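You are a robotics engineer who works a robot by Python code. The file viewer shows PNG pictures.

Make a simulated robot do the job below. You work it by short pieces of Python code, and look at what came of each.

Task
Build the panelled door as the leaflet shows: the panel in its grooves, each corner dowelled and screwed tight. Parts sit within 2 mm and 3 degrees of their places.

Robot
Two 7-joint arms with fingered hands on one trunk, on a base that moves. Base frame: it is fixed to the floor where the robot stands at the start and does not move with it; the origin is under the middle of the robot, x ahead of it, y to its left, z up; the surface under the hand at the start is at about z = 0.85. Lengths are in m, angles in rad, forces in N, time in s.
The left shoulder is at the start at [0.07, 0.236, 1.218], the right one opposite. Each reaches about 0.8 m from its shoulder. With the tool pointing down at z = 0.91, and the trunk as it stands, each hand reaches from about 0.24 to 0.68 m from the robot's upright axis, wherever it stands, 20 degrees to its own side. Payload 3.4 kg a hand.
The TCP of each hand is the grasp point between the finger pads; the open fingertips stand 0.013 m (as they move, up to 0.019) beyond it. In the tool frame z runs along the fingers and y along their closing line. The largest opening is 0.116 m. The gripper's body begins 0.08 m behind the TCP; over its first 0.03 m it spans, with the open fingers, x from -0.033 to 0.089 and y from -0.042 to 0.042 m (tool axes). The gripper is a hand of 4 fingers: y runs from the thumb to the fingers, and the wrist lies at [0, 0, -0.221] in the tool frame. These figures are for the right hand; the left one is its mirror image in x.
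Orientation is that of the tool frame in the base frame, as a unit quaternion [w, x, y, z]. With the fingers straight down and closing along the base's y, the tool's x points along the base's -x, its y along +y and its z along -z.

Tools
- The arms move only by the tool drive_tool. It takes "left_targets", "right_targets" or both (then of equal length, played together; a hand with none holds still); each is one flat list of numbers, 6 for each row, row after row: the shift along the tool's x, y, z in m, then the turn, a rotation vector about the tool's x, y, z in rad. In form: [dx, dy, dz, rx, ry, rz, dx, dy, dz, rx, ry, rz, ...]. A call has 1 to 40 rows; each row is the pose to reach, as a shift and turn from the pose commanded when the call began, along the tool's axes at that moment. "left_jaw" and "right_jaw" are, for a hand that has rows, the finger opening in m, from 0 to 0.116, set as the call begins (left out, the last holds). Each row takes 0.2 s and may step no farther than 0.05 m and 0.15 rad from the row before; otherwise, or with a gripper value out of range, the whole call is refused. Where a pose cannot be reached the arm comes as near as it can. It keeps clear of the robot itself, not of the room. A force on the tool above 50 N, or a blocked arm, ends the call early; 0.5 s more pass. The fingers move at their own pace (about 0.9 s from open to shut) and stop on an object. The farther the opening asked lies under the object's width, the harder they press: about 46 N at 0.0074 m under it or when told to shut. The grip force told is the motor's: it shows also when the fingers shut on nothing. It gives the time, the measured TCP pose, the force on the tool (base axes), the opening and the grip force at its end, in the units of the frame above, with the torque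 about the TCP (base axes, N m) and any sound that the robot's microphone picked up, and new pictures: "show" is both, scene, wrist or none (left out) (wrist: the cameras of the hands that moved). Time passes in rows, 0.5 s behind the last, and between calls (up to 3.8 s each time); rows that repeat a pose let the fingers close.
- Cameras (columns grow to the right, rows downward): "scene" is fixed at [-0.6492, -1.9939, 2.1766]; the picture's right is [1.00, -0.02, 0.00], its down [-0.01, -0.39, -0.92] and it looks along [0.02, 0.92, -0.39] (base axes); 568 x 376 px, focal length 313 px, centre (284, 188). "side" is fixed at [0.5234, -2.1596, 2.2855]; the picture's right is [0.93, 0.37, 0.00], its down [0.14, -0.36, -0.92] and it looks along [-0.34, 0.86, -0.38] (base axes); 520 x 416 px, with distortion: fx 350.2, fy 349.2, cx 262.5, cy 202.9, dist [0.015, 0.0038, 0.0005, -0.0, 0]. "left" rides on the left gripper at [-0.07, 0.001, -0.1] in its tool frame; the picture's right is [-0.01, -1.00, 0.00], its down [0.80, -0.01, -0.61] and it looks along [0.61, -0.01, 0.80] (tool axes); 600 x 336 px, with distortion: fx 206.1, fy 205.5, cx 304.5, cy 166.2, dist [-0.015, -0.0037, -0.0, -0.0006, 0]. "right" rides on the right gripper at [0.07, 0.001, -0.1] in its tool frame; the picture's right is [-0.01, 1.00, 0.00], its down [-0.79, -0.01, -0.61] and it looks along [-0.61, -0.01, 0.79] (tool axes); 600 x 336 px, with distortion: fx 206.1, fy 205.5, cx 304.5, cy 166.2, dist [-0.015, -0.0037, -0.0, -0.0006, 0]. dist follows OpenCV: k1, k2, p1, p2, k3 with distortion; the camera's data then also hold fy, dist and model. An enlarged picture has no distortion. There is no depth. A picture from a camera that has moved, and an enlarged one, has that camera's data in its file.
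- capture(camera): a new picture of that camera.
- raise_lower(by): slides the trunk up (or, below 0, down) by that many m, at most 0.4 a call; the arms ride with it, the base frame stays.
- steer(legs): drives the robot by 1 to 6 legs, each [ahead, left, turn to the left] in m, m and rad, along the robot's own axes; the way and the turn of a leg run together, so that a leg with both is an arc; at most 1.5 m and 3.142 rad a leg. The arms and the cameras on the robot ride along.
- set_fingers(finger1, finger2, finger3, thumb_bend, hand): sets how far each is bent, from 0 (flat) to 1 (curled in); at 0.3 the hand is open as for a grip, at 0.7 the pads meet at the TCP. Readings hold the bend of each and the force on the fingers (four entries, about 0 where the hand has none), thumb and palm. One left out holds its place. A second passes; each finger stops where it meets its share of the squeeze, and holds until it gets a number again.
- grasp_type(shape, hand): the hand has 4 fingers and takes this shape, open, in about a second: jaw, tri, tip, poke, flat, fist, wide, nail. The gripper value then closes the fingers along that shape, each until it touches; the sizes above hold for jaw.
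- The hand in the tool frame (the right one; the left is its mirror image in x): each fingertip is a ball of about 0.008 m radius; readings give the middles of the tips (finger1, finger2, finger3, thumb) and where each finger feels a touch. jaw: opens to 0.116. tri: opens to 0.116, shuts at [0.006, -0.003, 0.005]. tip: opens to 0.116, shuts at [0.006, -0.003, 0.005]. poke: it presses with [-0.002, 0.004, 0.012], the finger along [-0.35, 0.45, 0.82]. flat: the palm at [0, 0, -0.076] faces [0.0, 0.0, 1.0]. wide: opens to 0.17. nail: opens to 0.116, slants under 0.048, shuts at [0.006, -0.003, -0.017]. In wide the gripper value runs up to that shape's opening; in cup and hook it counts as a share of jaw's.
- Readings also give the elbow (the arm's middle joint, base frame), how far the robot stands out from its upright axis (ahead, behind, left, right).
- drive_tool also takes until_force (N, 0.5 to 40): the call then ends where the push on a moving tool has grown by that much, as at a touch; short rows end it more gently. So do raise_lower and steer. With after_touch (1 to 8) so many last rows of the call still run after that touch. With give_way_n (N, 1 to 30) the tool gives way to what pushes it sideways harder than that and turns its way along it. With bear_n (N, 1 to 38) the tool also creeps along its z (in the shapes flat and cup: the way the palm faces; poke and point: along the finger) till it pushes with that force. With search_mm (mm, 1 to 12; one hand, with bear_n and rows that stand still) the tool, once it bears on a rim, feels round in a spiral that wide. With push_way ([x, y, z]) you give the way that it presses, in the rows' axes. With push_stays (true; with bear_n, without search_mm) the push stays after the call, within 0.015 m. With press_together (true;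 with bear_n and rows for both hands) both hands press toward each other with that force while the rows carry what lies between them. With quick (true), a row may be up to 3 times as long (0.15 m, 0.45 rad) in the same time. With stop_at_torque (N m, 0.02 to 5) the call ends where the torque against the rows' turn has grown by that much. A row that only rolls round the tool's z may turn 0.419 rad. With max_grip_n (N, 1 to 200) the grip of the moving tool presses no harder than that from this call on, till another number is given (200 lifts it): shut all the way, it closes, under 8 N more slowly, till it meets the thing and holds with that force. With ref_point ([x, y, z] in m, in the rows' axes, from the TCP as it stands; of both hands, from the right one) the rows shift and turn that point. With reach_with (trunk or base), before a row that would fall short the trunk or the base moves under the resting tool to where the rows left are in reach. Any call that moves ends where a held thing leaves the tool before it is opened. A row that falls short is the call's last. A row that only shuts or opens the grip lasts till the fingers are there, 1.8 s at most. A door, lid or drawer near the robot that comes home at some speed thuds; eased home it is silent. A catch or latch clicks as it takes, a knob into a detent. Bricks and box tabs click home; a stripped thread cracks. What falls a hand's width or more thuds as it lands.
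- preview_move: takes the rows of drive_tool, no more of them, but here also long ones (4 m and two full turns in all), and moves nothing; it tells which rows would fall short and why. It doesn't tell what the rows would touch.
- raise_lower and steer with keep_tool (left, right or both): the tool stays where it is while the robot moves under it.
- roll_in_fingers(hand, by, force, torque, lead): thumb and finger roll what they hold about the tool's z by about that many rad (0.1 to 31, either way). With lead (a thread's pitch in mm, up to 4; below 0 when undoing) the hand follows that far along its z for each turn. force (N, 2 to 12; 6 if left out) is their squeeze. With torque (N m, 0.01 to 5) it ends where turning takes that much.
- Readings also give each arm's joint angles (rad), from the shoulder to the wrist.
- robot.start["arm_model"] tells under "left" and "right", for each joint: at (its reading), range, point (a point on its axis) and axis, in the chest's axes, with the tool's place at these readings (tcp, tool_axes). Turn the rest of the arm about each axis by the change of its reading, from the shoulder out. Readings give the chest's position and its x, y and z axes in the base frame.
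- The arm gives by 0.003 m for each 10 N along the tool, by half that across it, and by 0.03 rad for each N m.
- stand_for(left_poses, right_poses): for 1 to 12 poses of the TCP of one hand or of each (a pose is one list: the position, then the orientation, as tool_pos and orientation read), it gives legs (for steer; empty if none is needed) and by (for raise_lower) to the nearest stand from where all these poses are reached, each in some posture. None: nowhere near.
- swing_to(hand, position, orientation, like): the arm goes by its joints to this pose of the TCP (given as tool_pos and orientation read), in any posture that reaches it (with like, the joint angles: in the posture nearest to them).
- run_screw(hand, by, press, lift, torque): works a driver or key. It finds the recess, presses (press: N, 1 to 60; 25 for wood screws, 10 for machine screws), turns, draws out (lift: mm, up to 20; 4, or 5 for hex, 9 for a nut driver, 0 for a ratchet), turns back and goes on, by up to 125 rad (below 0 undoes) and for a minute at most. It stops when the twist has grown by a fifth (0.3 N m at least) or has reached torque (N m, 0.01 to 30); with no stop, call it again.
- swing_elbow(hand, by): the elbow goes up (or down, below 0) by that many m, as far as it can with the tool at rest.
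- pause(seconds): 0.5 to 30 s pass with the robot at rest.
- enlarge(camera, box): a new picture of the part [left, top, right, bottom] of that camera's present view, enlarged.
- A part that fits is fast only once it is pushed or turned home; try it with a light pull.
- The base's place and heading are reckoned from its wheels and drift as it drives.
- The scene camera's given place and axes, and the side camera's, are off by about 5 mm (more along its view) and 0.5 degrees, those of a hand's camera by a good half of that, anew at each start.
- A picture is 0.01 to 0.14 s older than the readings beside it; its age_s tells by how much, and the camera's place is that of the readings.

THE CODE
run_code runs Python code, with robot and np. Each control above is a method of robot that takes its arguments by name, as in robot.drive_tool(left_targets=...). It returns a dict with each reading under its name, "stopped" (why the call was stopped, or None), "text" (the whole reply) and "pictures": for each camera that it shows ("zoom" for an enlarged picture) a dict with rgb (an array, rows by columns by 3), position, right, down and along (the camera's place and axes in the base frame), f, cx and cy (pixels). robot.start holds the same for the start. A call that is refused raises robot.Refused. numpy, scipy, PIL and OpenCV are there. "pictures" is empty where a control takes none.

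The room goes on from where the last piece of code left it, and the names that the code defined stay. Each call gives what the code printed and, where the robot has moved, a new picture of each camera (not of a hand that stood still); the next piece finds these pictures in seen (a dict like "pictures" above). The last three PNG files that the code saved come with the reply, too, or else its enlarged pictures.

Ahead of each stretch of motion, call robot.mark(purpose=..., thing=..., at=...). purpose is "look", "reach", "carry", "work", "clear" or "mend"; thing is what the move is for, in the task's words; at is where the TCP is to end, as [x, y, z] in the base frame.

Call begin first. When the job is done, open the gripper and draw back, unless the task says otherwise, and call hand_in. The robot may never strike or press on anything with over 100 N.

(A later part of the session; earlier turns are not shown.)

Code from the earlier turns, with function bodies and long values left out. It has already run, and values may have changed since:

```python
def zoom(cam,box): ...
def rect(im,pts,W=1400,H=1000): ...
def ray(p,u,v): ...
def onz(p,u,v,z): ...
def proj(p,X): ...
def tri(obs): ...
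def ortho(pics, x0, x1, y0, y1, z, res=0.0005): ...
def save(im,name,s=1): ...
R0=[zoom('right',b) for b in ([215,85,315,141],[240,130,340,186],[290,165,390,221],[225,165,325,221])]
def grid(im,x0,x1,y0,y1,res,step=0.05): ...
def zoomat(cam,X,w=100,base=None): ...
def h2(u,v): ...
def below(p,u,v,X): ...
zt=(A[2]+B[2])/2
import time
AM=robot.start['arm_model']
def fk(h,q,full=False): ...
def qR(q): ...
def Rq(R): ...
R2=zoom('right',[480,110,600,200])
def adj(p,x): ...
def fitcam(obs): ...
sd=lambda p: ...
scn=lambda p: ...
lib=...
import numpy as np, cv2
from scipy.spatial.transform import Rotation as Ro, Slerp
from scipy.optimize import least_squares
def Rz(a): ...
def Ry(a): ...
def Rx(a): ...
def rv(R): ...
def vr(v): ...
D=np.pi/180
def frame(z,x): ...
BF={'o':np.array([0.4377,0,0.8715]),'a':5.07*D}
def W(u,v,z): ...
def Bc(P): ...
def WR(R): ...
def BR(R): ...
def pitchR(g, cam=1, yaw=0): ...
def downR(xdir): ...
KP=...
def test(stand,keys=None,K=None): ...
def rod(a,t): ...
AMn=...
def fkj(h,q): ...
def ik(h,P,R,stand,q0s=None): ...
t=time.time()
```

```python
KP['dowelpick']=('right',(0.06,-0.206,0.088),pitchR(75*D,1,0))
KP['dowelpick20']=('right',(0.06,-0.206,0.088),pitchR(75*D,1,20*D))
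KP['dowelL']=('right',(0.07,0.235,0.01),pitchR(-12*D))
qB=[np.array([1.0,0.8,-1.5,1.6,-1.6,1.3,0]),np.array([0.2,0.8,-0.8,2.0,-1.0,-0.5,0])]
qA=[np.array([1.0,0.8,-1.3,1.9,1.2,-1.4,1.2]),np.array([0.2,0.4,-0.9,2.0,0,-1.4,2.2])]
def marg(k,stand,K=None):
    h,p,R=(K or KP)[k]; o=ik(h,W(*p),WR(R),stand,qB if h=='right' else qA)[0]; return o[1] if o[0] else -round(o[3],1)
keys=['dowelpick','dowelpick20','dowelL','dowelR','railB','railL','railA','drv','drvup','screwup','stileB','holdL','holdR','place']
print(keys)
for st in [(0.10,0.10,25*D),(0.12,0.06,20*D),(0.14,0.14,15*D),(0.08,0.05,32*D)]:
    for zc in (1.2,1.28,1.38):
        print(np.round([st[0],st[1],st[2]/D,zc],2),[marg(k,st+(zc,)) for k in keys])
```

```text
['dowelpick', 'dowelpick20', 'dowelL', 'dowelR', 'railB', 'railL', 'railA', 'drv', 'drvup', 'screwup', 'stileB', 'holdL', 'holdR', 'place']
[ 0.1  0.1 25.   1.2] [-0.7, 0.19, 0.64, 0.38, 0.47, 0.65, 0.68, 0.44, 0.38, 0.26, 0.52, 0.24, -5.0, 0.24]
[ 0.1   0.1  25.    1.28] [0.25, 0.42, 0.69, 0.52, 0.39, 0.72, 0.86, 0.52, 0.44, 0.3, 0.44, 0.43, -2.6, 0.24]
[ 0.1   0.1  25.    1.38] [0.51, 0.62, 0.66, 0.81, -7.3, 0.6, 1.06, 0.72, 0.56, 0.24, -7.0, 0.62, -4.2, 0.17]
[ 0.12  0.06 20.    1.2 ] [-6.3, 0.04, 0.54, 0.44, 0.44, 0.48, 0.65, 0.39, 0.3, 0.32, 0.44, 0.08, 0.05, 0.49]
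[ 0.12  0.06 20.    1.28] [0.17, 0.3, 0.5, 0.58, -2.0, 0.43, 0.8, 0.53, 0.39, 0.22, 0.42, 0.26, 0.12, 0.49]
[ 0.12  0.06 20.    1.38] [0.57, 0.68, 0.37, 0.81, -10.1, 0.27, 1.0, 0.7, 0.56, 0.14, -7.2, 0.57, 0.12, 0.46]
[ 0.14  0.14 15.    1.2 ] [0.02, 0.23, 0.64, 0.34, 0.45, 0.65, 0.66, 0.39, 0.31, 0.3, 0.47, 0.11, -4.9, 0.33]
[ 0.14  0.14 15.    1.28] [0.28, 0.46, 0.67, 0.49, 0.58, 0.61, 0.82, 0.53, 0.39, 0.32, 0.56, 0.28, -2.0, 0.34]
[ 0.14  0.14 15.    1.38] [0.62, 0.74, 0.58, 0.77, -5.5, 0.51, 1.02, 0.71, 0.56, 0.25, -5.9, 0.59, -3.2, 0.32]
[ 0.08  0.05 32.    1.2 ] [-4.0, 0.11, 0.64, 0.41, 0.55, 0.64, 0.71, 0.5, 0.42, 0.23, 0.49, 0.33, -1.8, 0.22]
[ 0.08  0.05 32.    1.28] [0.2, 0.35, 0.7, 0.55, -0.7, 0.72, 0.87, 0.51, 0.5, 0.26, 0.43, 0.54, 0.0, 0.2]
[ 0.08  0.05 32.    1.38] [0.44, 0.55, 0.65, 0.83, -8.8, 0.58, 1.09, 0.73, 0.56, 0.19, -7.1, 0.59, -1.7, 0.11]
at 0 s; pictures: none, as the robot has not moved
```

```python
ST=dict(robot.start); CMD={}
def pose(h): return np.array(ST[h+'_tool_pos']),qR(ST[h+'_orientation'])
def sync(*hs):
    for h in hs or ('left','right'): CMD[h]=pose(h)
sync()
def upd(r):
    for k,v in r.items():
        if k!='pictures': ST[k]=v
    return r
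def show(h,ext=False):
    P,R=pose(h); F=np.array(ST[h+'_contact_force'])@Rz(BF['a'])
    print(h,'B',Bc(P),'z',BR(R)[:,2].round(3),'x',BR(R)[:,0].round(3),'F',F.round(1),'T',(np.array(ST[h+'_ft_torque'])@Rz(BF['a'])).round(2),'w',ST[h+'_grip_width'],'gf',ST[h+'_grip_force'],'q',np.round(ST[h+'_joint angles'],2))
    if ext: print('   tips',ST[h+'_fingertips'],'bend',ST[h+'_bend'],'ff',ST[h+'_finger forces'])
def dense(start,wps,blend=0.03):
    Ps=[start[0]]+[np.asarray(w[0],float) for w in wps]; Rs=[start[1]]+[w[1] for w in wps]
    L=[max(np.linalg.norm(Ps[i+1]-Ps[i]),np.linalg.norm(rv(Rs[i].T@Rs[i+1]))/3.0,1e-6) for i in range(len(wps))]
    s=np.r_[0,np.cumsum(L)]; sl=Slerp(s,Ro.from_matrix(np.array(Rs))); Pa=np.array(Ps)
    def at(t):
        w=min(blend,t,s[-1]-t) if len(wps)>1 else 0
        ts=np.clip(t+np.linspace(-w,w,9),0,s[-1])
        return np.stack([np.interp(ts,s,Pa[:,k]) for k in range(3)],1).mean(0), sl(ts).mean().as_matrix()
    return at,s[-1]
def mkrows(h,at,L,n,ease=True):
    P0,R0=CMD[h]; rows=[]
    for i in range(1,n+1):
        t=i/n
        if ease and n>=4:
            a=min(0.3,2.0/n); v=1/(1-a)
            t=v*t*t/(2*a) if t<a else (1-v*(1-t)**2/(2*a) if t>1-a else v*(t-a/2))
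        P,R=at(min(t*L,L)); rows.append(np.r_[R0.T@(P-P0),rv(R0.T@R)])
    return np.array(rows)
def nrows(L,step):
    n=max(1,int(np.ceil(L/step)))
    return n if n<4 else int(np.ceil(L/step+2))
def plan(left=None,right=None,step=0.04,blend=0.03,hold=0,n=None):
    G={h:w for h,w in (('left',left),('right',right)) if w is not None}
    dn={h:dense(CMD[h],w,blend) for h,w in G.items()}
    n=n or max(nrows(L,step) for at,L in dn.values())
    out={}
    for h,(at,L) in dn.items():
        r=mkrows(h,at,L,n); out[h+'_targets']=[float(x) for x in np.vstack([r]+[r[-1:]]*hold).ravel()]
    return out,G
def tail(r):
    ls=[l for l in r['text'].split('\n') if not l.startswith(('left_','right_','time_s','trunk travel','robot x','stands out','chest '))]
    return ' | '.join(ls)
def go(left=None,right=None,step=0.04,blend=0.03,hold=0,n=None,quiet=False,**kw):
    a,G=plan(left,right,step,blend,hold,n)
    r=upd(robot.drive_tool(**a,**kw))
    for h,w in G.items():
        tgt=(np.asarray(w[-1][0],float),w[-1][1]); P,R=pose(h)
        if r['stopped'] or any(k in kw for k in('bear_n','give_way_n','reach_with')): sync(h)
        elif np.linalg.norm(P-tgt[0])>0.015 or np.linalg.norm(rv(R.T@tgt[1]))>0.12: print('FELL SHORT',h); sync(h)
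        else: CMD[h]=tgt
        if not quiet: show(h); print('   err mm',((P-tgt[0])@Rz(BF['a'])*1000).round(1),'rot',(rv(R@tgt[1].T)@Rz(BF['a'])).round(3))
    print('stopped:',r['stopped'],'|',tail(r)); return r
def prev(left=None,right=None,step=0.04,blend=0.03):
    a,G=plan(left,right,step,blend); r=robot.preview_move(**a); print(tail(r)); return r
def T(u,v,z,R): return (W(u,v,z),WR(R))
Rs=downR((90-19.8)*D)
wp=[T(0.0926,0.365,0.11,Rs)]
prev(left=wp)
robot.mark(purpose='reach',thing='first stile',at=list(W(0.0926,0.365,0.02)))
r=go(left=wp,left_jaw=0.062); show('left',1)
```

```text
every row is in reach | left fingertips at the last pose, as now bent (base frame): [[0.556, 0.336, 0.978], [0.566, 0.373, 0.978], [0.438, 0.407, 0.978], [0.429, 0.37, 0.978]]
left B [0.0934 0.3654 0.1112] z [ 0.004 -0.002 -1.   ] x [ 0.341  0.94  -0.001] F [-0.3  0.4  0. ] T [ 0.01 -0.01  0.04] w 0.0619 gf 0.0 q [ 1.25  1.13 -1.21  1.59  1.44 -1.64  0.17]
   err mm [0.8 0.4 1.2] rot [-0.002 -0.004 -0.002]
stopped: None | left joints allow a turn about the tool's z of: [3.142, -2.793]
left B [0.0934 0.3654 0.1112] z [ 0.004 -0.002 -1.   ] x [ 0.341  0.94  -0.001] F [-0.3  0.4  0. ] T [ 0.01 -0.01  0.04] w 0.0619 gf 0.0 q [ 1.25  1.13 -1.21  1.59  1.44 -1.64  0.17]
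   tips [[-0.0185, 0.0388, 0.0047], [0.0184, 0.0387, 0.0054], [0.0185, -0.0391, 0.0052], [-0.0187, -0.0398, 0.005]] bend [0.49, 0.49, 0.49, 0.49] ff [0.0, 0.1, 0.0, 0.0, 0.1, 0.1]
at 5 s; pictures: scene, left, side
```

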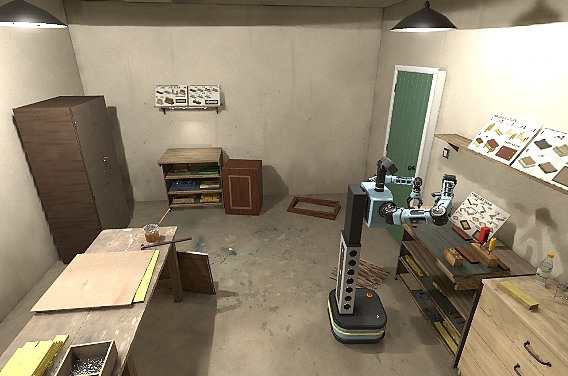

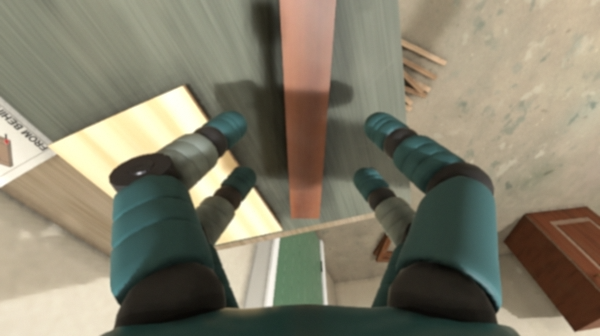

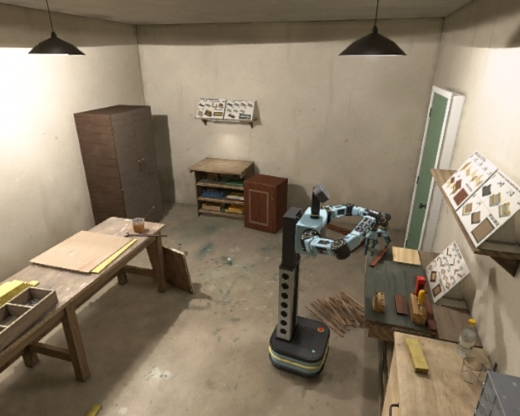

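```python
def overlay(p,segs,s=2,col=(0,255,0),pts=None):
    im=cv2.resize(p['rgb'],None,fx=s,fy=s,interpolation=cv2.INTER_CUBIC).copy()
    for a,b in segs:
        ts=np.linspace(0,1,40)[:,None]; X=np.asarray(a)*(1-ts)+np.asarray(b)*ts
        X=X[(X-p['position'])@p['along']>0.02]
        for uv in (proj(p,X)+.5)*s-.5:
            if abs(uv).max()<1e4: cv2.circle(im,(int(round(uv[0])),int(round(uv[1]))),1,col,-1)
    for X in (pts if pts is not None else []):
        uv=(proj(p,X)+.5)*s-.5; cv2.drawMarker(im,(int(round(uv[0])),int(round(uv[1]))),(255,0,255),cv2.MARKER_CROSS,10,1)
    return im
def boxsegs(c,R,dims,top=False):
    d=np.array(dims)/2; S=[]
    for ax in range(3):
        o=[i for i in range(3) if i!=ax]
        for s1 in(-1,1):
            for s2 in(-1,1):
                a=np.zeros(3);a[o[0]]=s1*d[o[0]];a[o[1]]=s2*d[o[1]];b=a.copy();a[ax]=-d[ax];b[ax]=d[ax]
                if top and (a[2]<0 or b[2]<0): continue
                S.append((c+R@a,c+R@b))
    return S
def tips(h):
    P,R=pose(h); return [P+R@np.array(t) for t in ST[h+'_fingertips']]
Z=zoomat('side',pose('left')[0]+[0,0,0.06],50); save(overlay(sd(Z),[],2,pts=tips('left')),'a.png')
LZ=zoom('left',[150,20,470,260])
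sA=(W(0.0926,0.365,0.01),WR(Rz(-19.8*D)),(0.04,0.34,0.02))
panel=(W(0.29,0.432,0.013),WR(np.eye(3)),(0.19,0.23,0.005))
save(overlay(LZ,boxsegs(*sA,top=True)+boxsegs(*panel,top=True),2,pts=tips('left')),'b.png')
LP=zoom('left',[150,70,290,150]); save(LP,'c.png',2)
```

```text
at 5 s; pictures: a.png, b.png, c.png
```

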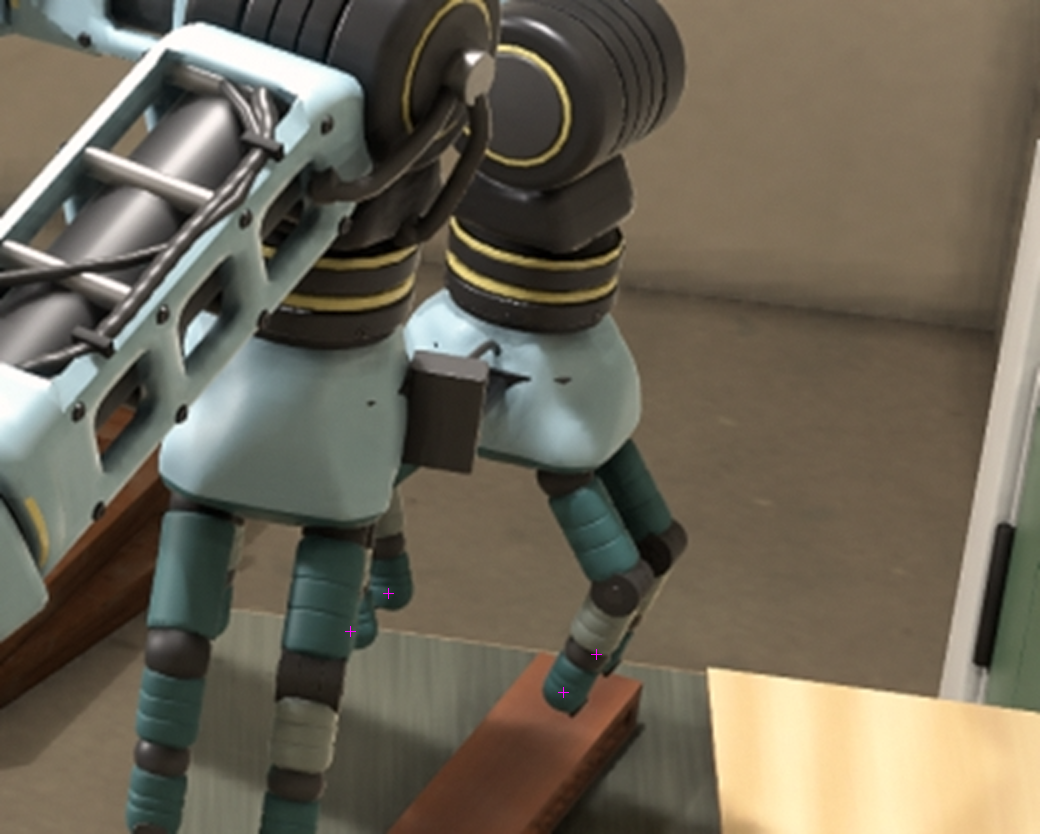

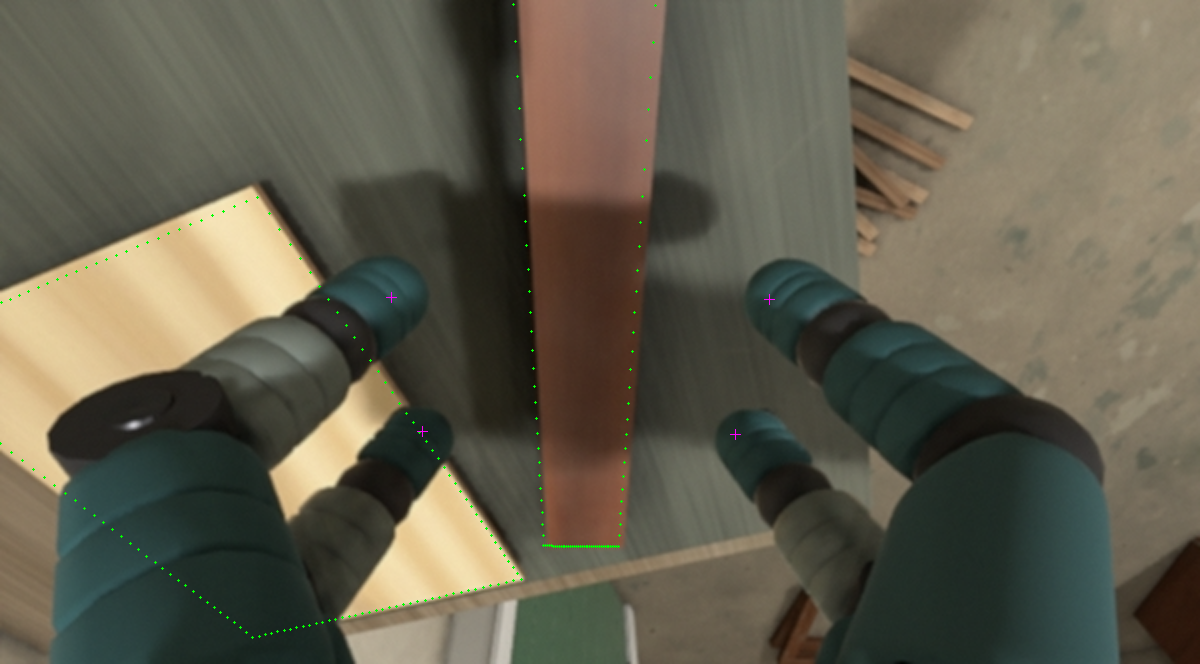

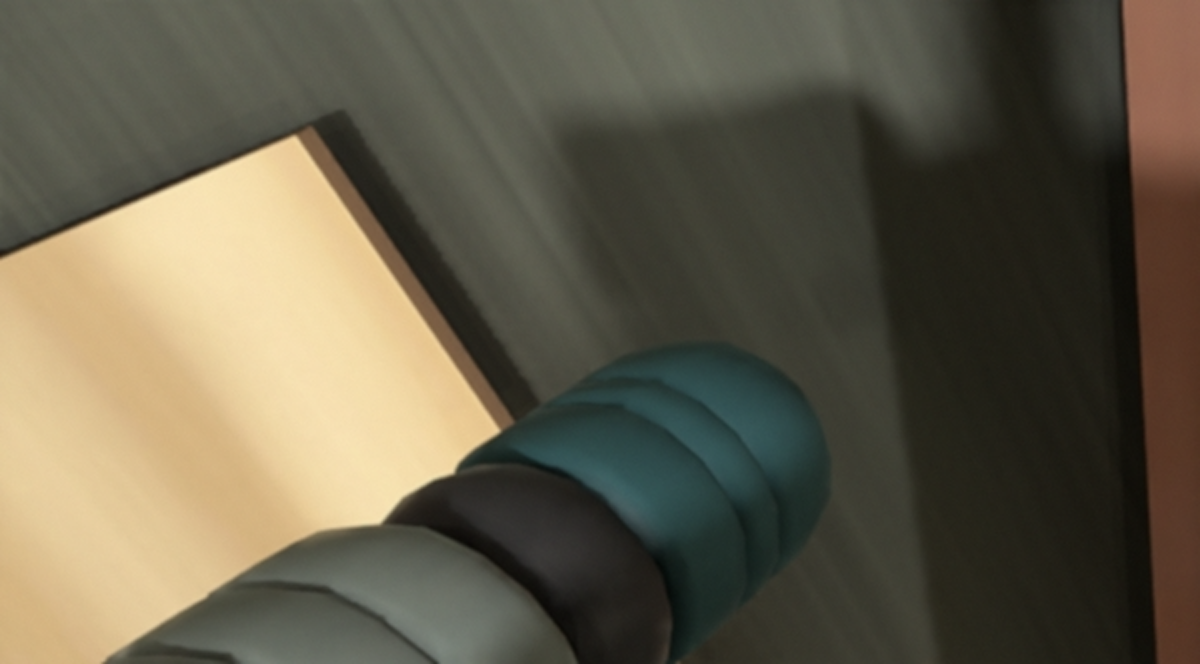

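```python
X,e=tri([(LP,*h2(298,134)),(R2,*h2(341,187))]); print(Bc(X),e,Bc(below(LP,*h2(314,124),X)))
X,e=tri([(LZ,*h2(524,580)),(R2,*h2(1092,128))]); print(Bc(X),e)
r=go(left=[T(0.0916,0.365,0.0155,Rs)],step=0.03)
def still(h,n=1,**kw):
    r=upd(robot.drive_tool(**{h+'_targets':[0.0]*6*n},**kw)); show(h,1); print('stopped:',r['stopped'],'|',tail(r)); return r
r=still('left',1,left_jaw=0.0)
```

```text
[0.193  0.3135 0.0178] [np.float64(0.00023107231594049737), np.float64(0.00023107231594050816)] [0.193  0.3135 0.0135]
[0.1997 0.5589 0.0078] [np.float64(0.000916052749807021), np.float64(0.0009160527498070015)]
left B [0.0905 0.3655 0.0165] z [ 0.004 -0.002 -1.   ] x [ 0.341  0.94  -0.001] F [ 0.1 -0.5 -1. ] T [-0.01  0.02 -0.02] w 0.0628 gf 0.1 q [ 1.08  1.1  -1.26  1.53  1.36 -1.43  0.15]
   err mm [-1.1  0.5  1. ] rot [-0.002 -0.004 -0.002]
stopped: None | left joints allow a turn about the tool's z of: [3.142, -2.793]
left B [0.0906 0.3655 0.016 ] z [ 0.003  0.002 -1.   ] x [0.338 0.941 0.003] F [ 0.3  0.5 -1. ] T [ 0.2  -0.04  0.01] w 0.0297 gf 46.2 q [ 1.08  1.1  -1.26  1.53  1.35 -1.43  0.16]
   tips [[-0.0183, 0.0361, 0.0049], [0.0191, 0.0309, 0.0054], [0.0184, -0.0152, 0.0034], [-0.019, -0.0133, 0.0019]] bend [0.52, 0.54, 0.66, 0.64] ff [41.2, 44.0, 60.0, 0.0, 49.0, 0.0]
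stopped: None | left joints allow a turn about the tool's z of: [3.142, -2.793]
at 9 s; pictures: scene, left, side
```

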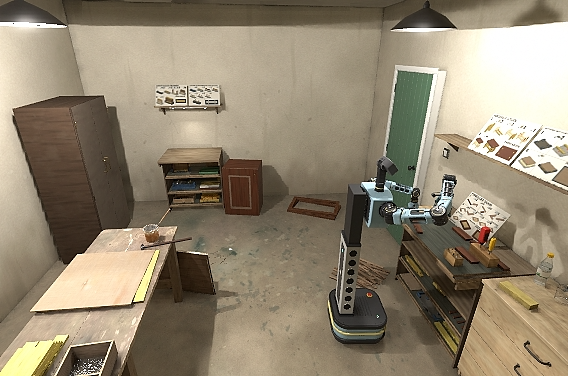

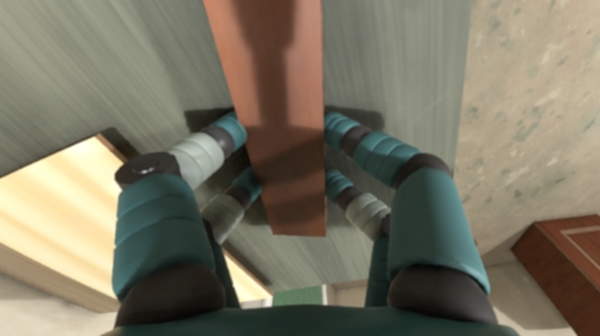

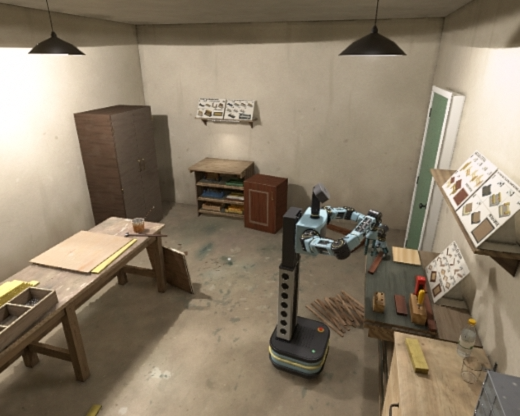

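```python
Z=zoomat('side',pose('left')[0]+[0,0,0.03],45); save(overlay(sd(Z),boxsegs(*sA,top=True),2,pts=tips('left')),'a.png')
LZ=zoom('left',[150,20,470,260])
save(overlay(LZ,boxsegs(*sA,top=True),2,pts=tips('left')),'b.png')
print(r['text'])
```

```text
time_s: 9.1
left_tool_pos: [0.4956, 0.3721, 0.8875]
left_orientation: [0.0, 0.792, 0.611, 0.002]
left_contact_force: [0.3, 0.5, -1.0]
left_mean force: [0.19, -0.02, 0.22]
left_ft_torque: [0.2, -0.02, 0.01]
left_grip_width: 0.0297
left_grip_force: 46.2
left_shape: jaw
left_bend: [0.52, 0.54, 0.66, 0.64]
left_finger forces: [41.2, 44.0, 60.0, 0.0, 49.0, 0.0]
left_fingertips: [[-0.0183, 0.0361, 0.0049], [0.0191, 0.0309, 0.0054], [0.0184, -0.0152, 0.0034], [-0.019, -0.0133, 0.0019]]
left_touch: [[-0.0192, 0.0308, 0.003], [0.019, 0.0264, 0.0046], [0.0189, -0.0133, 0.0026], [-0.0186, -0.0095, 0.0012]]
left_joint angles: [1.084, 1.096, -1.262, 1.531, 1.353, -1.429, 0.157]
left_elbow: [0.2043, 0.469, 1.159]
right_tool_pos: [0.4416, -0.1486, 1.2099]
right_orientation: [-0.002, 0.0, 1.0, 0.0]
right_contact_force: [0.4, 0.5, -0.7]
right_mean force: [-0.04, 0.05, 0.13]
right_ft_torque: [0.0, 0.0, 0.02]
right_grip_width: 0.1158
right_grip_force: 0.0
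right_shape: jaw
right_bend: [0.3, 0.3, 0.3, 0.3]
right_finger forces: [0.1, 0.0, 0.1, 0.0, 0.0, 0.0]
right_fingertips: [[0.0187, 0.0662, 0.0049], [-0.019, 0.0659, 0.0047], [-0.0188, -0.0664, 0.0048], [0.0192, -0.0656, 0.0051]]
right_joint angles: [1.862, 0.651, -1.278, 1.656, 1.869, -2.007, -0.463]
right_elbow: [0.291, -0.378, 1.2945]
left joints allow a turn about the tool's z of: [3.142, -2.793]
trunk travel left (down, up): [-0.725, 0.215]
robot x, y, heading: [0.0001, 0.0006, -0.002]
stands out: [0.565, 0.263, 0.534, 0.451]
chest position: [0.0045, 0.0004, 1.2208]
chest axes: [[1.0, 0.0, -0.003], [0.0, 1.0, -0.0008], [0.003, 0.0008, 1.0]]
at 9 s; pictures: a.png, b.png
```

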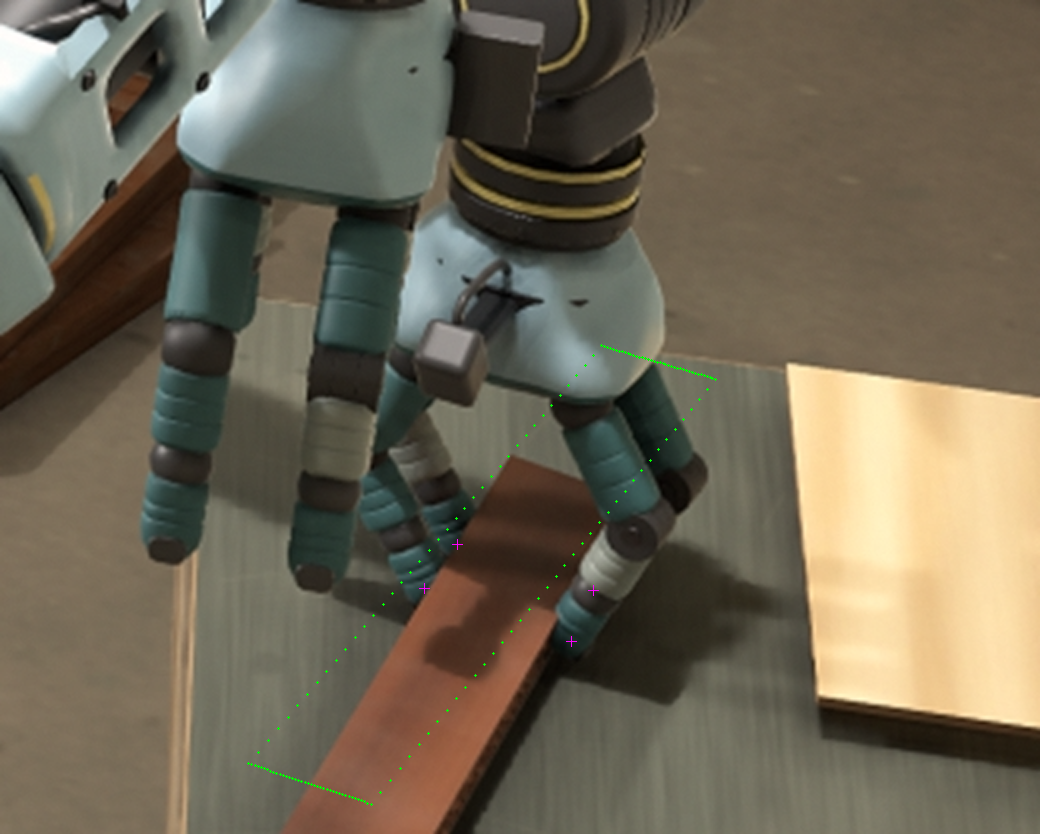

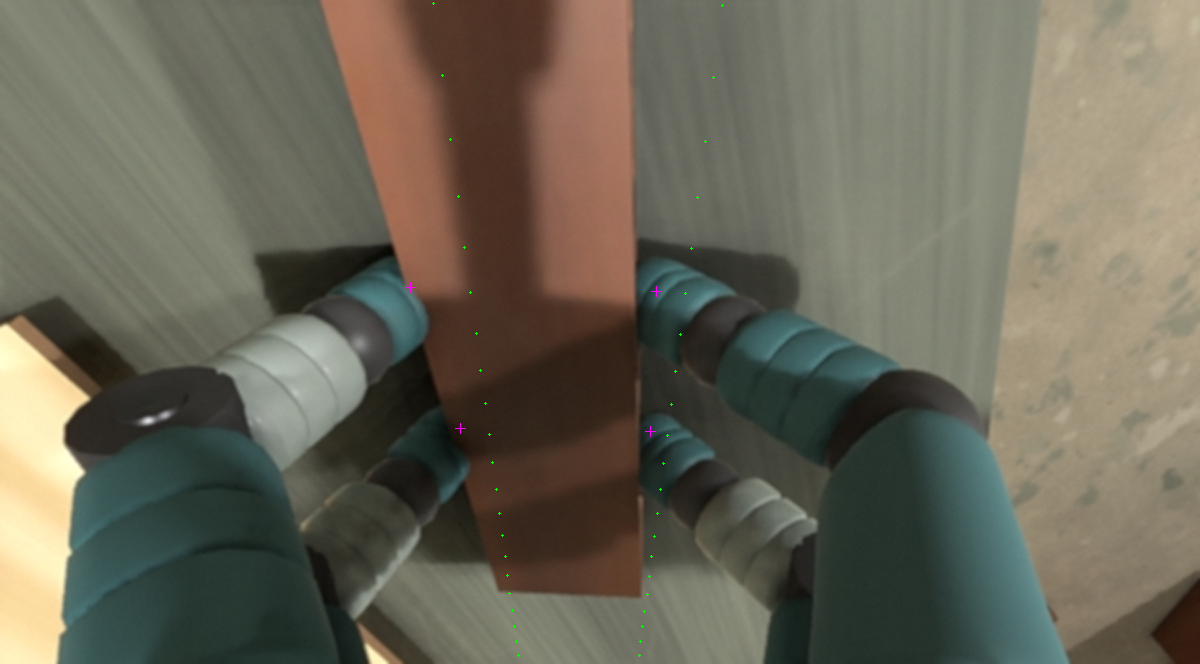

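```python
from scipy.ndimage import map_coordinates, gaussian_filter
def edgepts(p,a,b,n=30,w=12,t0=0.05,t1=0.95,sig=1.0):
    # strongest colour edge across the projected segment a-b; returns 3D params t, pixel points, normals, strength
    im=gaussian_filter(p['rgb'].astype(float),(sig,sig,0)); H,Wd=im.shape[:2]
    ts=np.linspace(t0,t1,n); X=np.asarray(a)[None]*(1-ts[:,None])+np.asarray(b)[None]*ts[:,None]
    ok=(X-p['position'])@p['along']>0.02
    uv=proj(p,X); d=proj(p,X+1e-4*(np.asarray(b)-a))-uv; d/=np.linalg.norm(d,axis=1)[:,None]; nr=np.stack([-d[:,1],d[:,0]],1)
    out=[]; s=np.arange(-w,w+.01,0.25)
    for i in range(n):
        if not ok[i] or not(w+3<uv[i,0]<Wd-w-3 and w+3<uv[i,1]<H-w-3): continue
        pr=0
        for k in(-2,0,2):
            q=uv[i]+k*d[i]+s[:,None]*nr[i]
            pr=pr+np.stack([map_coordinates(im[...,c],[q[:,1],q[:,0]],order=1) for c in range(3)],1)/3
        g=np.linalg.norm(pr[4:]-pr[:-4],axis=1); j=g.argmax()
        if j in(0,len(g)-1): continue
        lo,hi=max(0,j-4),min(len(g),j+5); ww=np.clip(g[lo:hi]-0.6*g[j],0,None); sj=(s[2:-2][lo:hi]@ww)/ww.sum()
        out.append((ts[i],uv[i]+sj*nr[i],nr[i],g[j]))
    return out
def fitmodel(pics,model,x0,ws=(14,6,3),prior=None,n=30,gmin=2.0):
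    # model(x,p) -> list of 3D segments seen as edges in picture p
    x=np.array(x0,float)
    for w in ws:
        obs=[]
        for p in pics:
            for k,(a,b) in enumerate(model(x,p)):
                e=[o for o in edgepts(p,a,b,n=int(np.clip(np.linalg.norm(np.asarray(a)-b)*400,8,n)),w=w) if o[3]>gmin]
                if e: obs.append((p,k,np.array([o[0] for o in e]),np.array([o[1] for o in e]),np.array([o[2] for o in e])))
        def f(x):
            res=[];cache={}
            for p,k,ts,uv,nr in obs:
                if id(p) not in cache: cache[id(p)]=model(x,p)
                a,b=cache[id(p)][k]; X=np.asarray(a)[None]*(1-ts[:,None])+np.asarray(b)[None]*ts[:,None]
                res.append(((proj(p,X)-uv)*nr).sum(1))
            if prior is not None: res.append((x-x0)/np.array(prior)*0.5)
            return np.concatenate(res)
        r=least_squares(f,x,loss='cauchy',f_scale=max(0.5,w/6),x_scale=1e-3); x=r.x
    print('fit',x.round(4),'n',len(r.fun),'inl',int((abs(r.fun)<0.8).sum()),'med',np.median(abs(r.fun)).round(2)); return x
def flat(dims,z=0.02):
    def m(x,p=None): return boxsegs(W(x[0],x[1],z-dims[2]/2),WR(Rz(x[2])),dims,top=True)
    return m
STILE=(0.04,0.34,0.02); RAIL=(0.18,0.06,0.02)
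a,b=Bc(onz(LZ,*h2(499,591),zt)),Bc(onz(LZ,*h2(641,597),zt)); c,d=Bc(onz(LZ,*h2(323,0),zt)),Bc(onz(LZ,*h2(633,0),zt))
print(a,b,np.linalg.norm(a-b),np.degrees(np.arctan2(-(a-c)[0],(a-c)[1])),np.degrees(np.arctan2(-(b-d)[0],(b-d)[1])))
ang=np.arctan2(-(a-c+b-d)[0],(a-c+b-d)[1]); c0=(a+b)/2-0.17*np.array([-np.sin(ang),np.cos(ang),0]); print(c0,np.degrees(ang))
Z=zoomat('side',W(*c0),70)
x=fitmodel([LZ],flat(STILE),[c0[0],c0[1],ang]); print(np.degrees(x[2]))
save(overlay(sd(Z),flat(STILE)(x),2),'a.png')
```

```text
[0.1389 0.4259 0.0201] [0.1009 0.4425 0.0201] 0.04150314829385676 -14.818897422784298 -15.43375503578845
[0.0755 0.2701 0.0201] -15.129451664001571
fit [ 0.0749  0.2707 -0.2671] n 26 inl 15 med 0.6
-15.30119482880553
at 9 s; pictures: a.png
```

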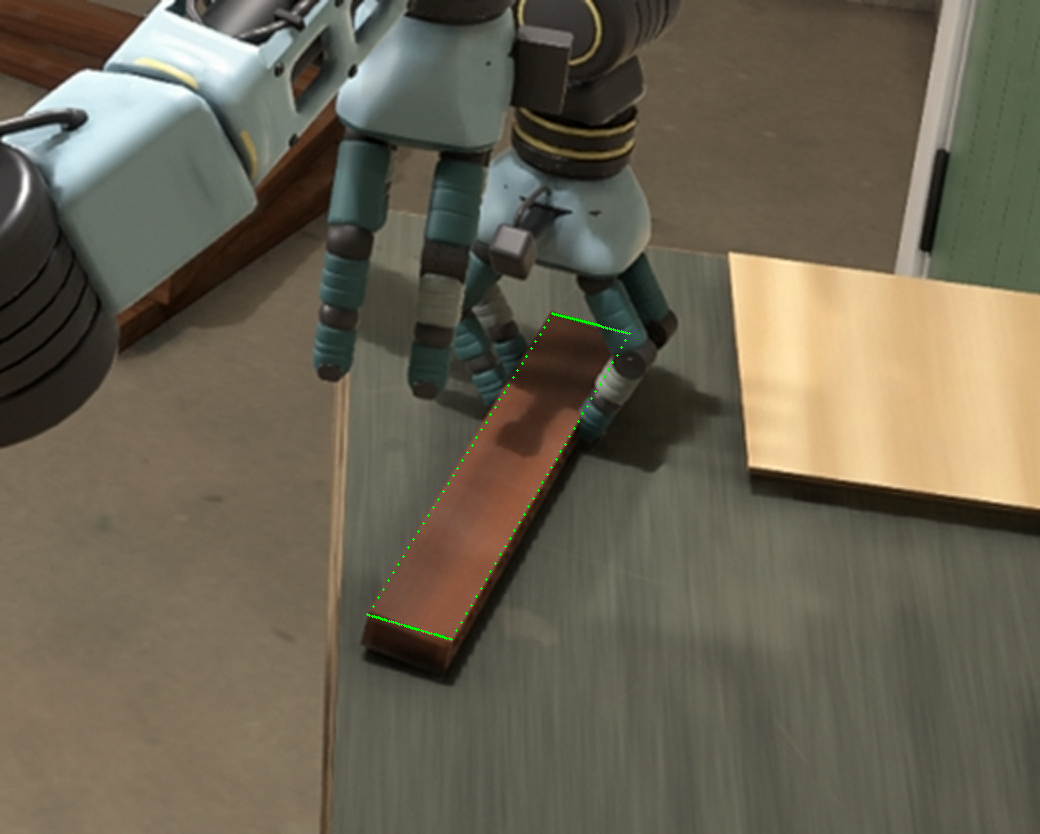

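```python
sync('left')
robot.mark(purpose='mend',thing='first stile',at=list(pose('left')[0]))
r=still('left',1,left_jaw=0.037,max_grip_n=16); print(ST['left_touch'])
```

```text
left B [0.0906 0.3653 0.0168] z [ 0.  0. -1.] x [0.341 0.94  0.   ] F [ 0.6 -0.4 -0.3] T [-0.03  0.03  0.03] w 0.0363 gf 0.0 q [ 1.08  1.1  -1.26  1.53  1.36 -1.43  0.16]
   tips [[-0.0191, 0.0395, 0.0049], [0.0187, 0.0366, 0.0044], [0.0186, -0.0192, 0.0024], [-0.0205, -0.0161, 0.0028]] bend [0.49, 0.51, 0.63, 0.62] ff [0.4, 0.5, 0.6, 0.0, 0.2, 0.0]
stopped: None | left joints allow a turn about the tool's z of: [3.142, -2.793]
[[-0.0196, 0.031, 0.0051], [0.0185, 0.0282, 0.0049], [0.0192, -0.0121, 0.0023], None]
at 10 s; pictures: scene, left, side
```

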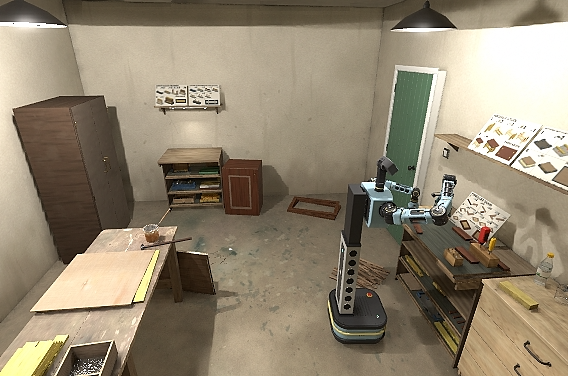

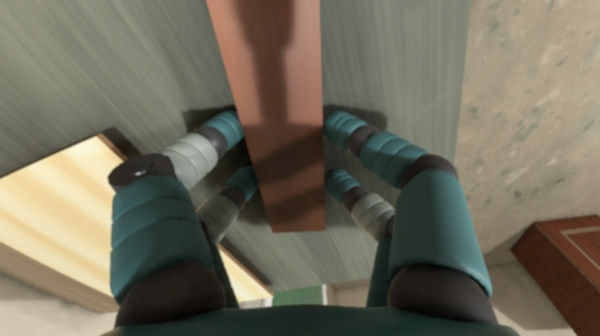

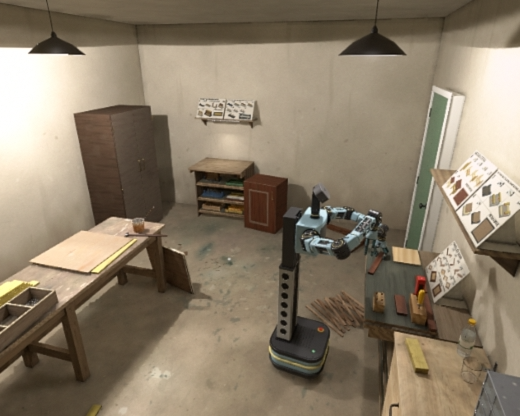

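```python
LZ=zoom('left',[150,20,470,260]); x=fitmodel([LZ],flat(STILE),x+[0,-0.005,0])
r=still('left',2,left_jaw=0.0,max_grip_n=10); print(ST['left_touch'])
LZ=zoom('left',[150,20,470,260]); x=fitmodel([LZ],flat(STILE),x); save(overlay(LZ,flat(STILE)(x),2),'a.png')
```

```text
fit [ 0.0748  0.2658 -0.2618] n 26 inl 26 med 0.09
left B [0.0906 0.3652 0.0169] z [ 0.003  0.002 -1.   ] x [0.341 0.94  0.003] F [ 0.4 -0.3  0.2] T [0.02 0.02 0.06] w 0.0331 gf 9.9 q [ 1.09  1.09 -1.26  1.53  1.36 -1.43  0.16]
   tips [[-0.0189, 0.035, 0.0052], [0.0183, 0.0317, 0.0047], [0.0197, -0.0191, 0.0038], [-0.0191, -0.0149, 0.0035]] bend [0.51, 0.53, 0.63, 0.63] ff [7.7, 7.8, 8.4, 0.0, 6.6, 0.0]
stopped: None | left joints allow a turn about the tool's z of: [3.142, -2.793]
[[-0.019, 0.0299, 0.0042], [0.0173, 0.0269, 0.0052], [0.0192, -0.0137, 0.0037], [-0.0181, -0.011, 0.0029]]
fit [ 0.0736  0.2662 -0.2492] n 32 inl 24 med 0.25
at 15 s; pictures: scene, left, side, a.png
```

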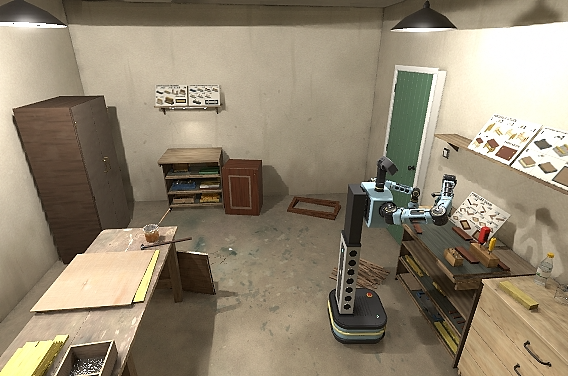

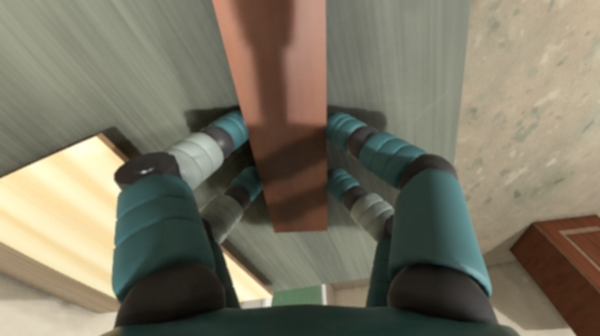

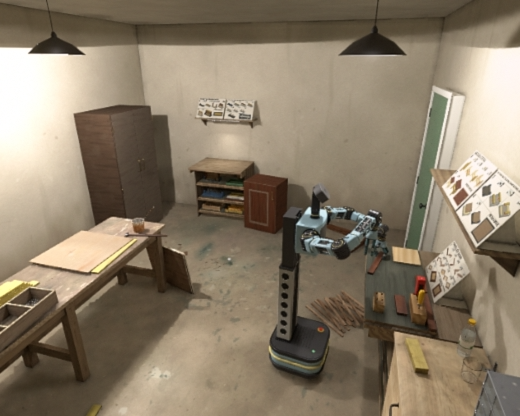

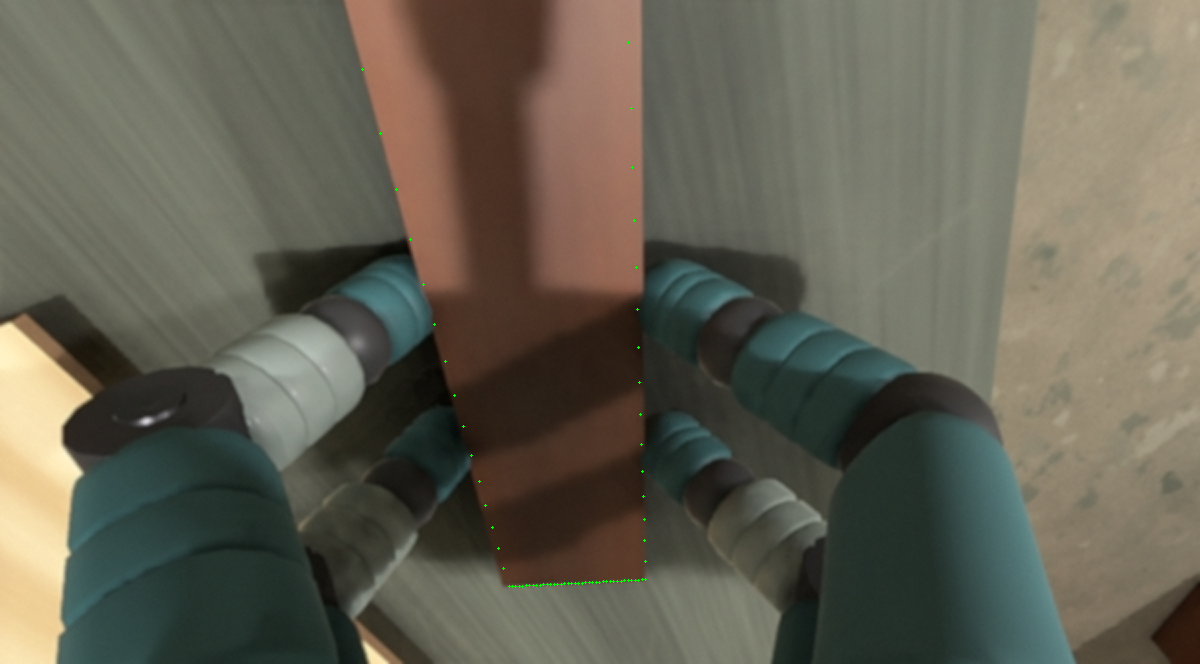

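```python
def carrypose(h,x_now,x_to,dz=0.0):
    P,R=pose(h); Rr=Rz(x_to[2]-x_now[2]); c0=W(x_now[0],x_now[1],0); c1=W(x_to[0],x_to[1],0)
    return c1+Rr@(P-c0)+[0,0,dz],Rr@R
sync('left'); P0,R0_=pose('left')
Pt,Rt=carrypose('left',x,[0.04,0.11,0])
robot.mark(purpose='carry',thing='first stile',at=list(Pt))
r=go(left=[(P0+[0,0,0.012],R0_),(Pt+[0,0,0.012],Rt),(Pt+[0,0,-0.001],Rt)],step=0.025,blend=0.012); show('left',1)
LZ=zoom('left',[150,20,470,260]); xs1=fitmodel([LZ],flat(STILE),[0.04,0.11,0]); save(overlay(LZ,flat(STILE)(xs1),2),'a.png')
```

```text
left B [0.0327 0.2079 0.0171] z [-0.001 -0.006 -1.   ] x [ 0.095  0.995 -0.006] F [ 0.5 -0.2  3.3] T [ 0.    0.01 -0.01] w 0.0334 gf 10.1 q [ 1.11  0.91 -1.35  1.84  1.26 -1.5   0.91]
   err mm [ 0.6 -2.2  1.2] rot [-0.009  0.003  0.003]
stopped: None | left joints allow a turn about the tool's z of: [3.84, -2.094]
left B [0.0327 0.2079 0.0171] z [-0.001 -0.006 -1.   ] x [ 0.095  0.995 -0.006] F [ 0.5 -0.2  3.3] T [ 0.    0.01 -0.01] w 0.0334 gf 10.1 q [ 1.11  0.91 -1.35  1.84  1.26 -1.5   0.91]
   tips [[-0.0189, 0.035, 0.0052], [0.0183, 0.0317, 0.0047], [0.0197, -0.0191, 0.0038], [-0.0193, -0.0168, 0.0034]] bend [0.52, 0.53, 0.63, 0.62] ff [7.3, 8.4, 8.2, 0.1, 7.6, 0.0]
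fit [ 0.0384  0.1048 -0.032 ] n 33 inl 27 med 0.14
at 18 s; pictures: scene, left, side, a.png
```

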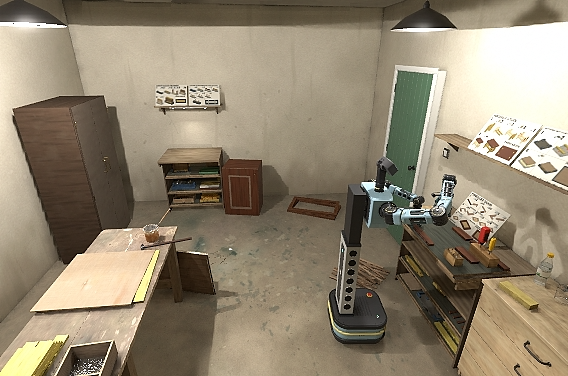

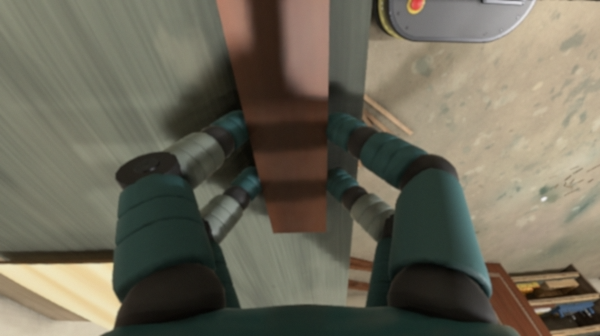

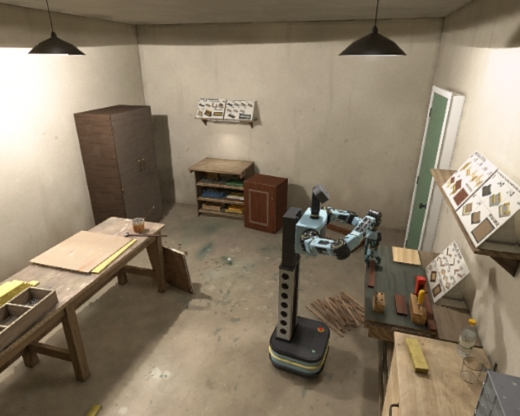

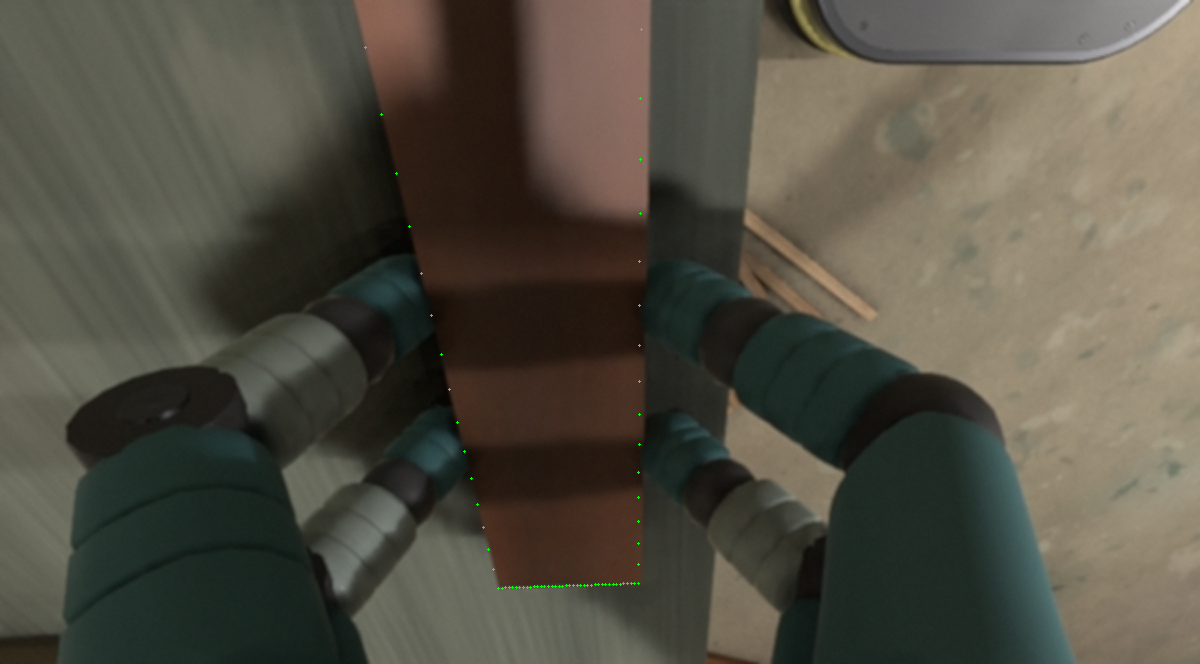

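```python
robot.mark(purpose='clear',thing='first stile',at=list(W(-0.02,0.23,0.10)))
P0,R0_=pose('left')
r=still('left',1,left_jaw=0.052)
PIN=np.array([-0.019,0,0.005])
def pinchpose(u,v,z,R,off=PIN):
    Rw=WR(R); return (W(u,v,z)-Rw@off,Rw)
Rhold=pitchR(25*D,-1)
wp=[(P0+[0,0,0.05],R0_),T(-0.01,0.25,0.12,pitchR(25*D,-1,-15*D))]
prev(left=wp)
Rpick=pitchR(90*D,1,-15*D)
pre=pinchpose(0.064-0.035,-0.2056+0.009,0.069+0.035,Rpick)
for o in ik('right',*pre,(0,0,0,1.22)): print(o)
for o in ik('right',*pinchpose(0.064,-0.2056,0.069,Rpick),(0,0,0,1.22)): print(o)
```

```text
left B [0.0328 0.2081 0.0174] z [-0.001 -0.006 -1.   ] x [ 0.095  0.995 -0.006] F [1.  0.3 0.2] T [-0.01  0.   -0.01] w 0.0517 gf 0.1 q [ 1.11  0.91 -1.35  1.84  1.26 -1.5   0.91]
   tips [[-0.0195, 0.0362, 0.0049], [0.0197, 0.0339, 0.0048], [0.0194, -0.0334, 0.0044], [-0.0191, -0.0344, 0.0049]] bend [0.51, 0.52, 0.52, 0.53] ff [0.4, 0.0, 0.0, 0.0, 0.0, 0.0]
stopped: None | left joints allow a turn about the tool's z of: [3.84, -2.094]
every row is in reach | left fingertips at the last pose, as now bent (base frame): [[0.432, 0.28, 0.995], [0.398, 0.284, 0.979], [0.386, 0.218, 0.979], [0.42, 0.211, 0.995]]
(True, 0.28, array([-0.51, -0.07, -0.26,  2.23, -1.29, -0.38,  2.64]), 0.009431946157468798)
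(True, 0.28, array([-0.35,  0.36, -0.47,  2.23,  1.91,  0.78, -0.26]), 0.002803587228080598)
(True, 0.28, array([-0.35,  0.36, -0.46,  2.23,  1.91,  0.78, -0.26]), 0.0028806098003657903)
(True, 0.28, array([-0.35,  0.36, -0.46,  2.23,  1.91,  0.78, -0.27]), 0.002761210975172664)
(False, 0.0, array([-0.59, -0.4 , -0.12,  2.2 , -2.11, -0.03, -3.  ]), 2.9137013240573357)
(False, 0.0, array([ 1.8 ,  0.22, -2.57,  2.21, -2.86,  2.01,  1.08]), 11.244412202742353)
(True, 0.48, array([-0.25,  0.33, -0.44,  2.03,  1.86,  0.71, -0.15]), 0.0005938915574312832)
(True, 0.48, array([-0.25,  0.33, -0.44,  2.03,  1.86,  0.71, -0.15]), 0.0005939144211763334)
(True, 0.48, array([-0.25,  0.31, -0.43,  2.03,  1.85,  0.7 , -0.15]), 0.0012497185608589193)
(True, 0.22, array([ 0.83,  0.87, -1.7 ,  2.03, -0.8 , -1.52, -2.78]), 0.006173207670091359)
(True, 0.19, array([-0.39, -0.09, -0.19,  2.03, -1.42, -0.32,  2.82]), 0.022495864034247585)
(False, 0.0, array([ 1.72,  0.2 , -2.57,  2.01, -2.86,  1.89,  1.06]), 14.085575820208886)
at 20 s; pictures: scene, left, side
```

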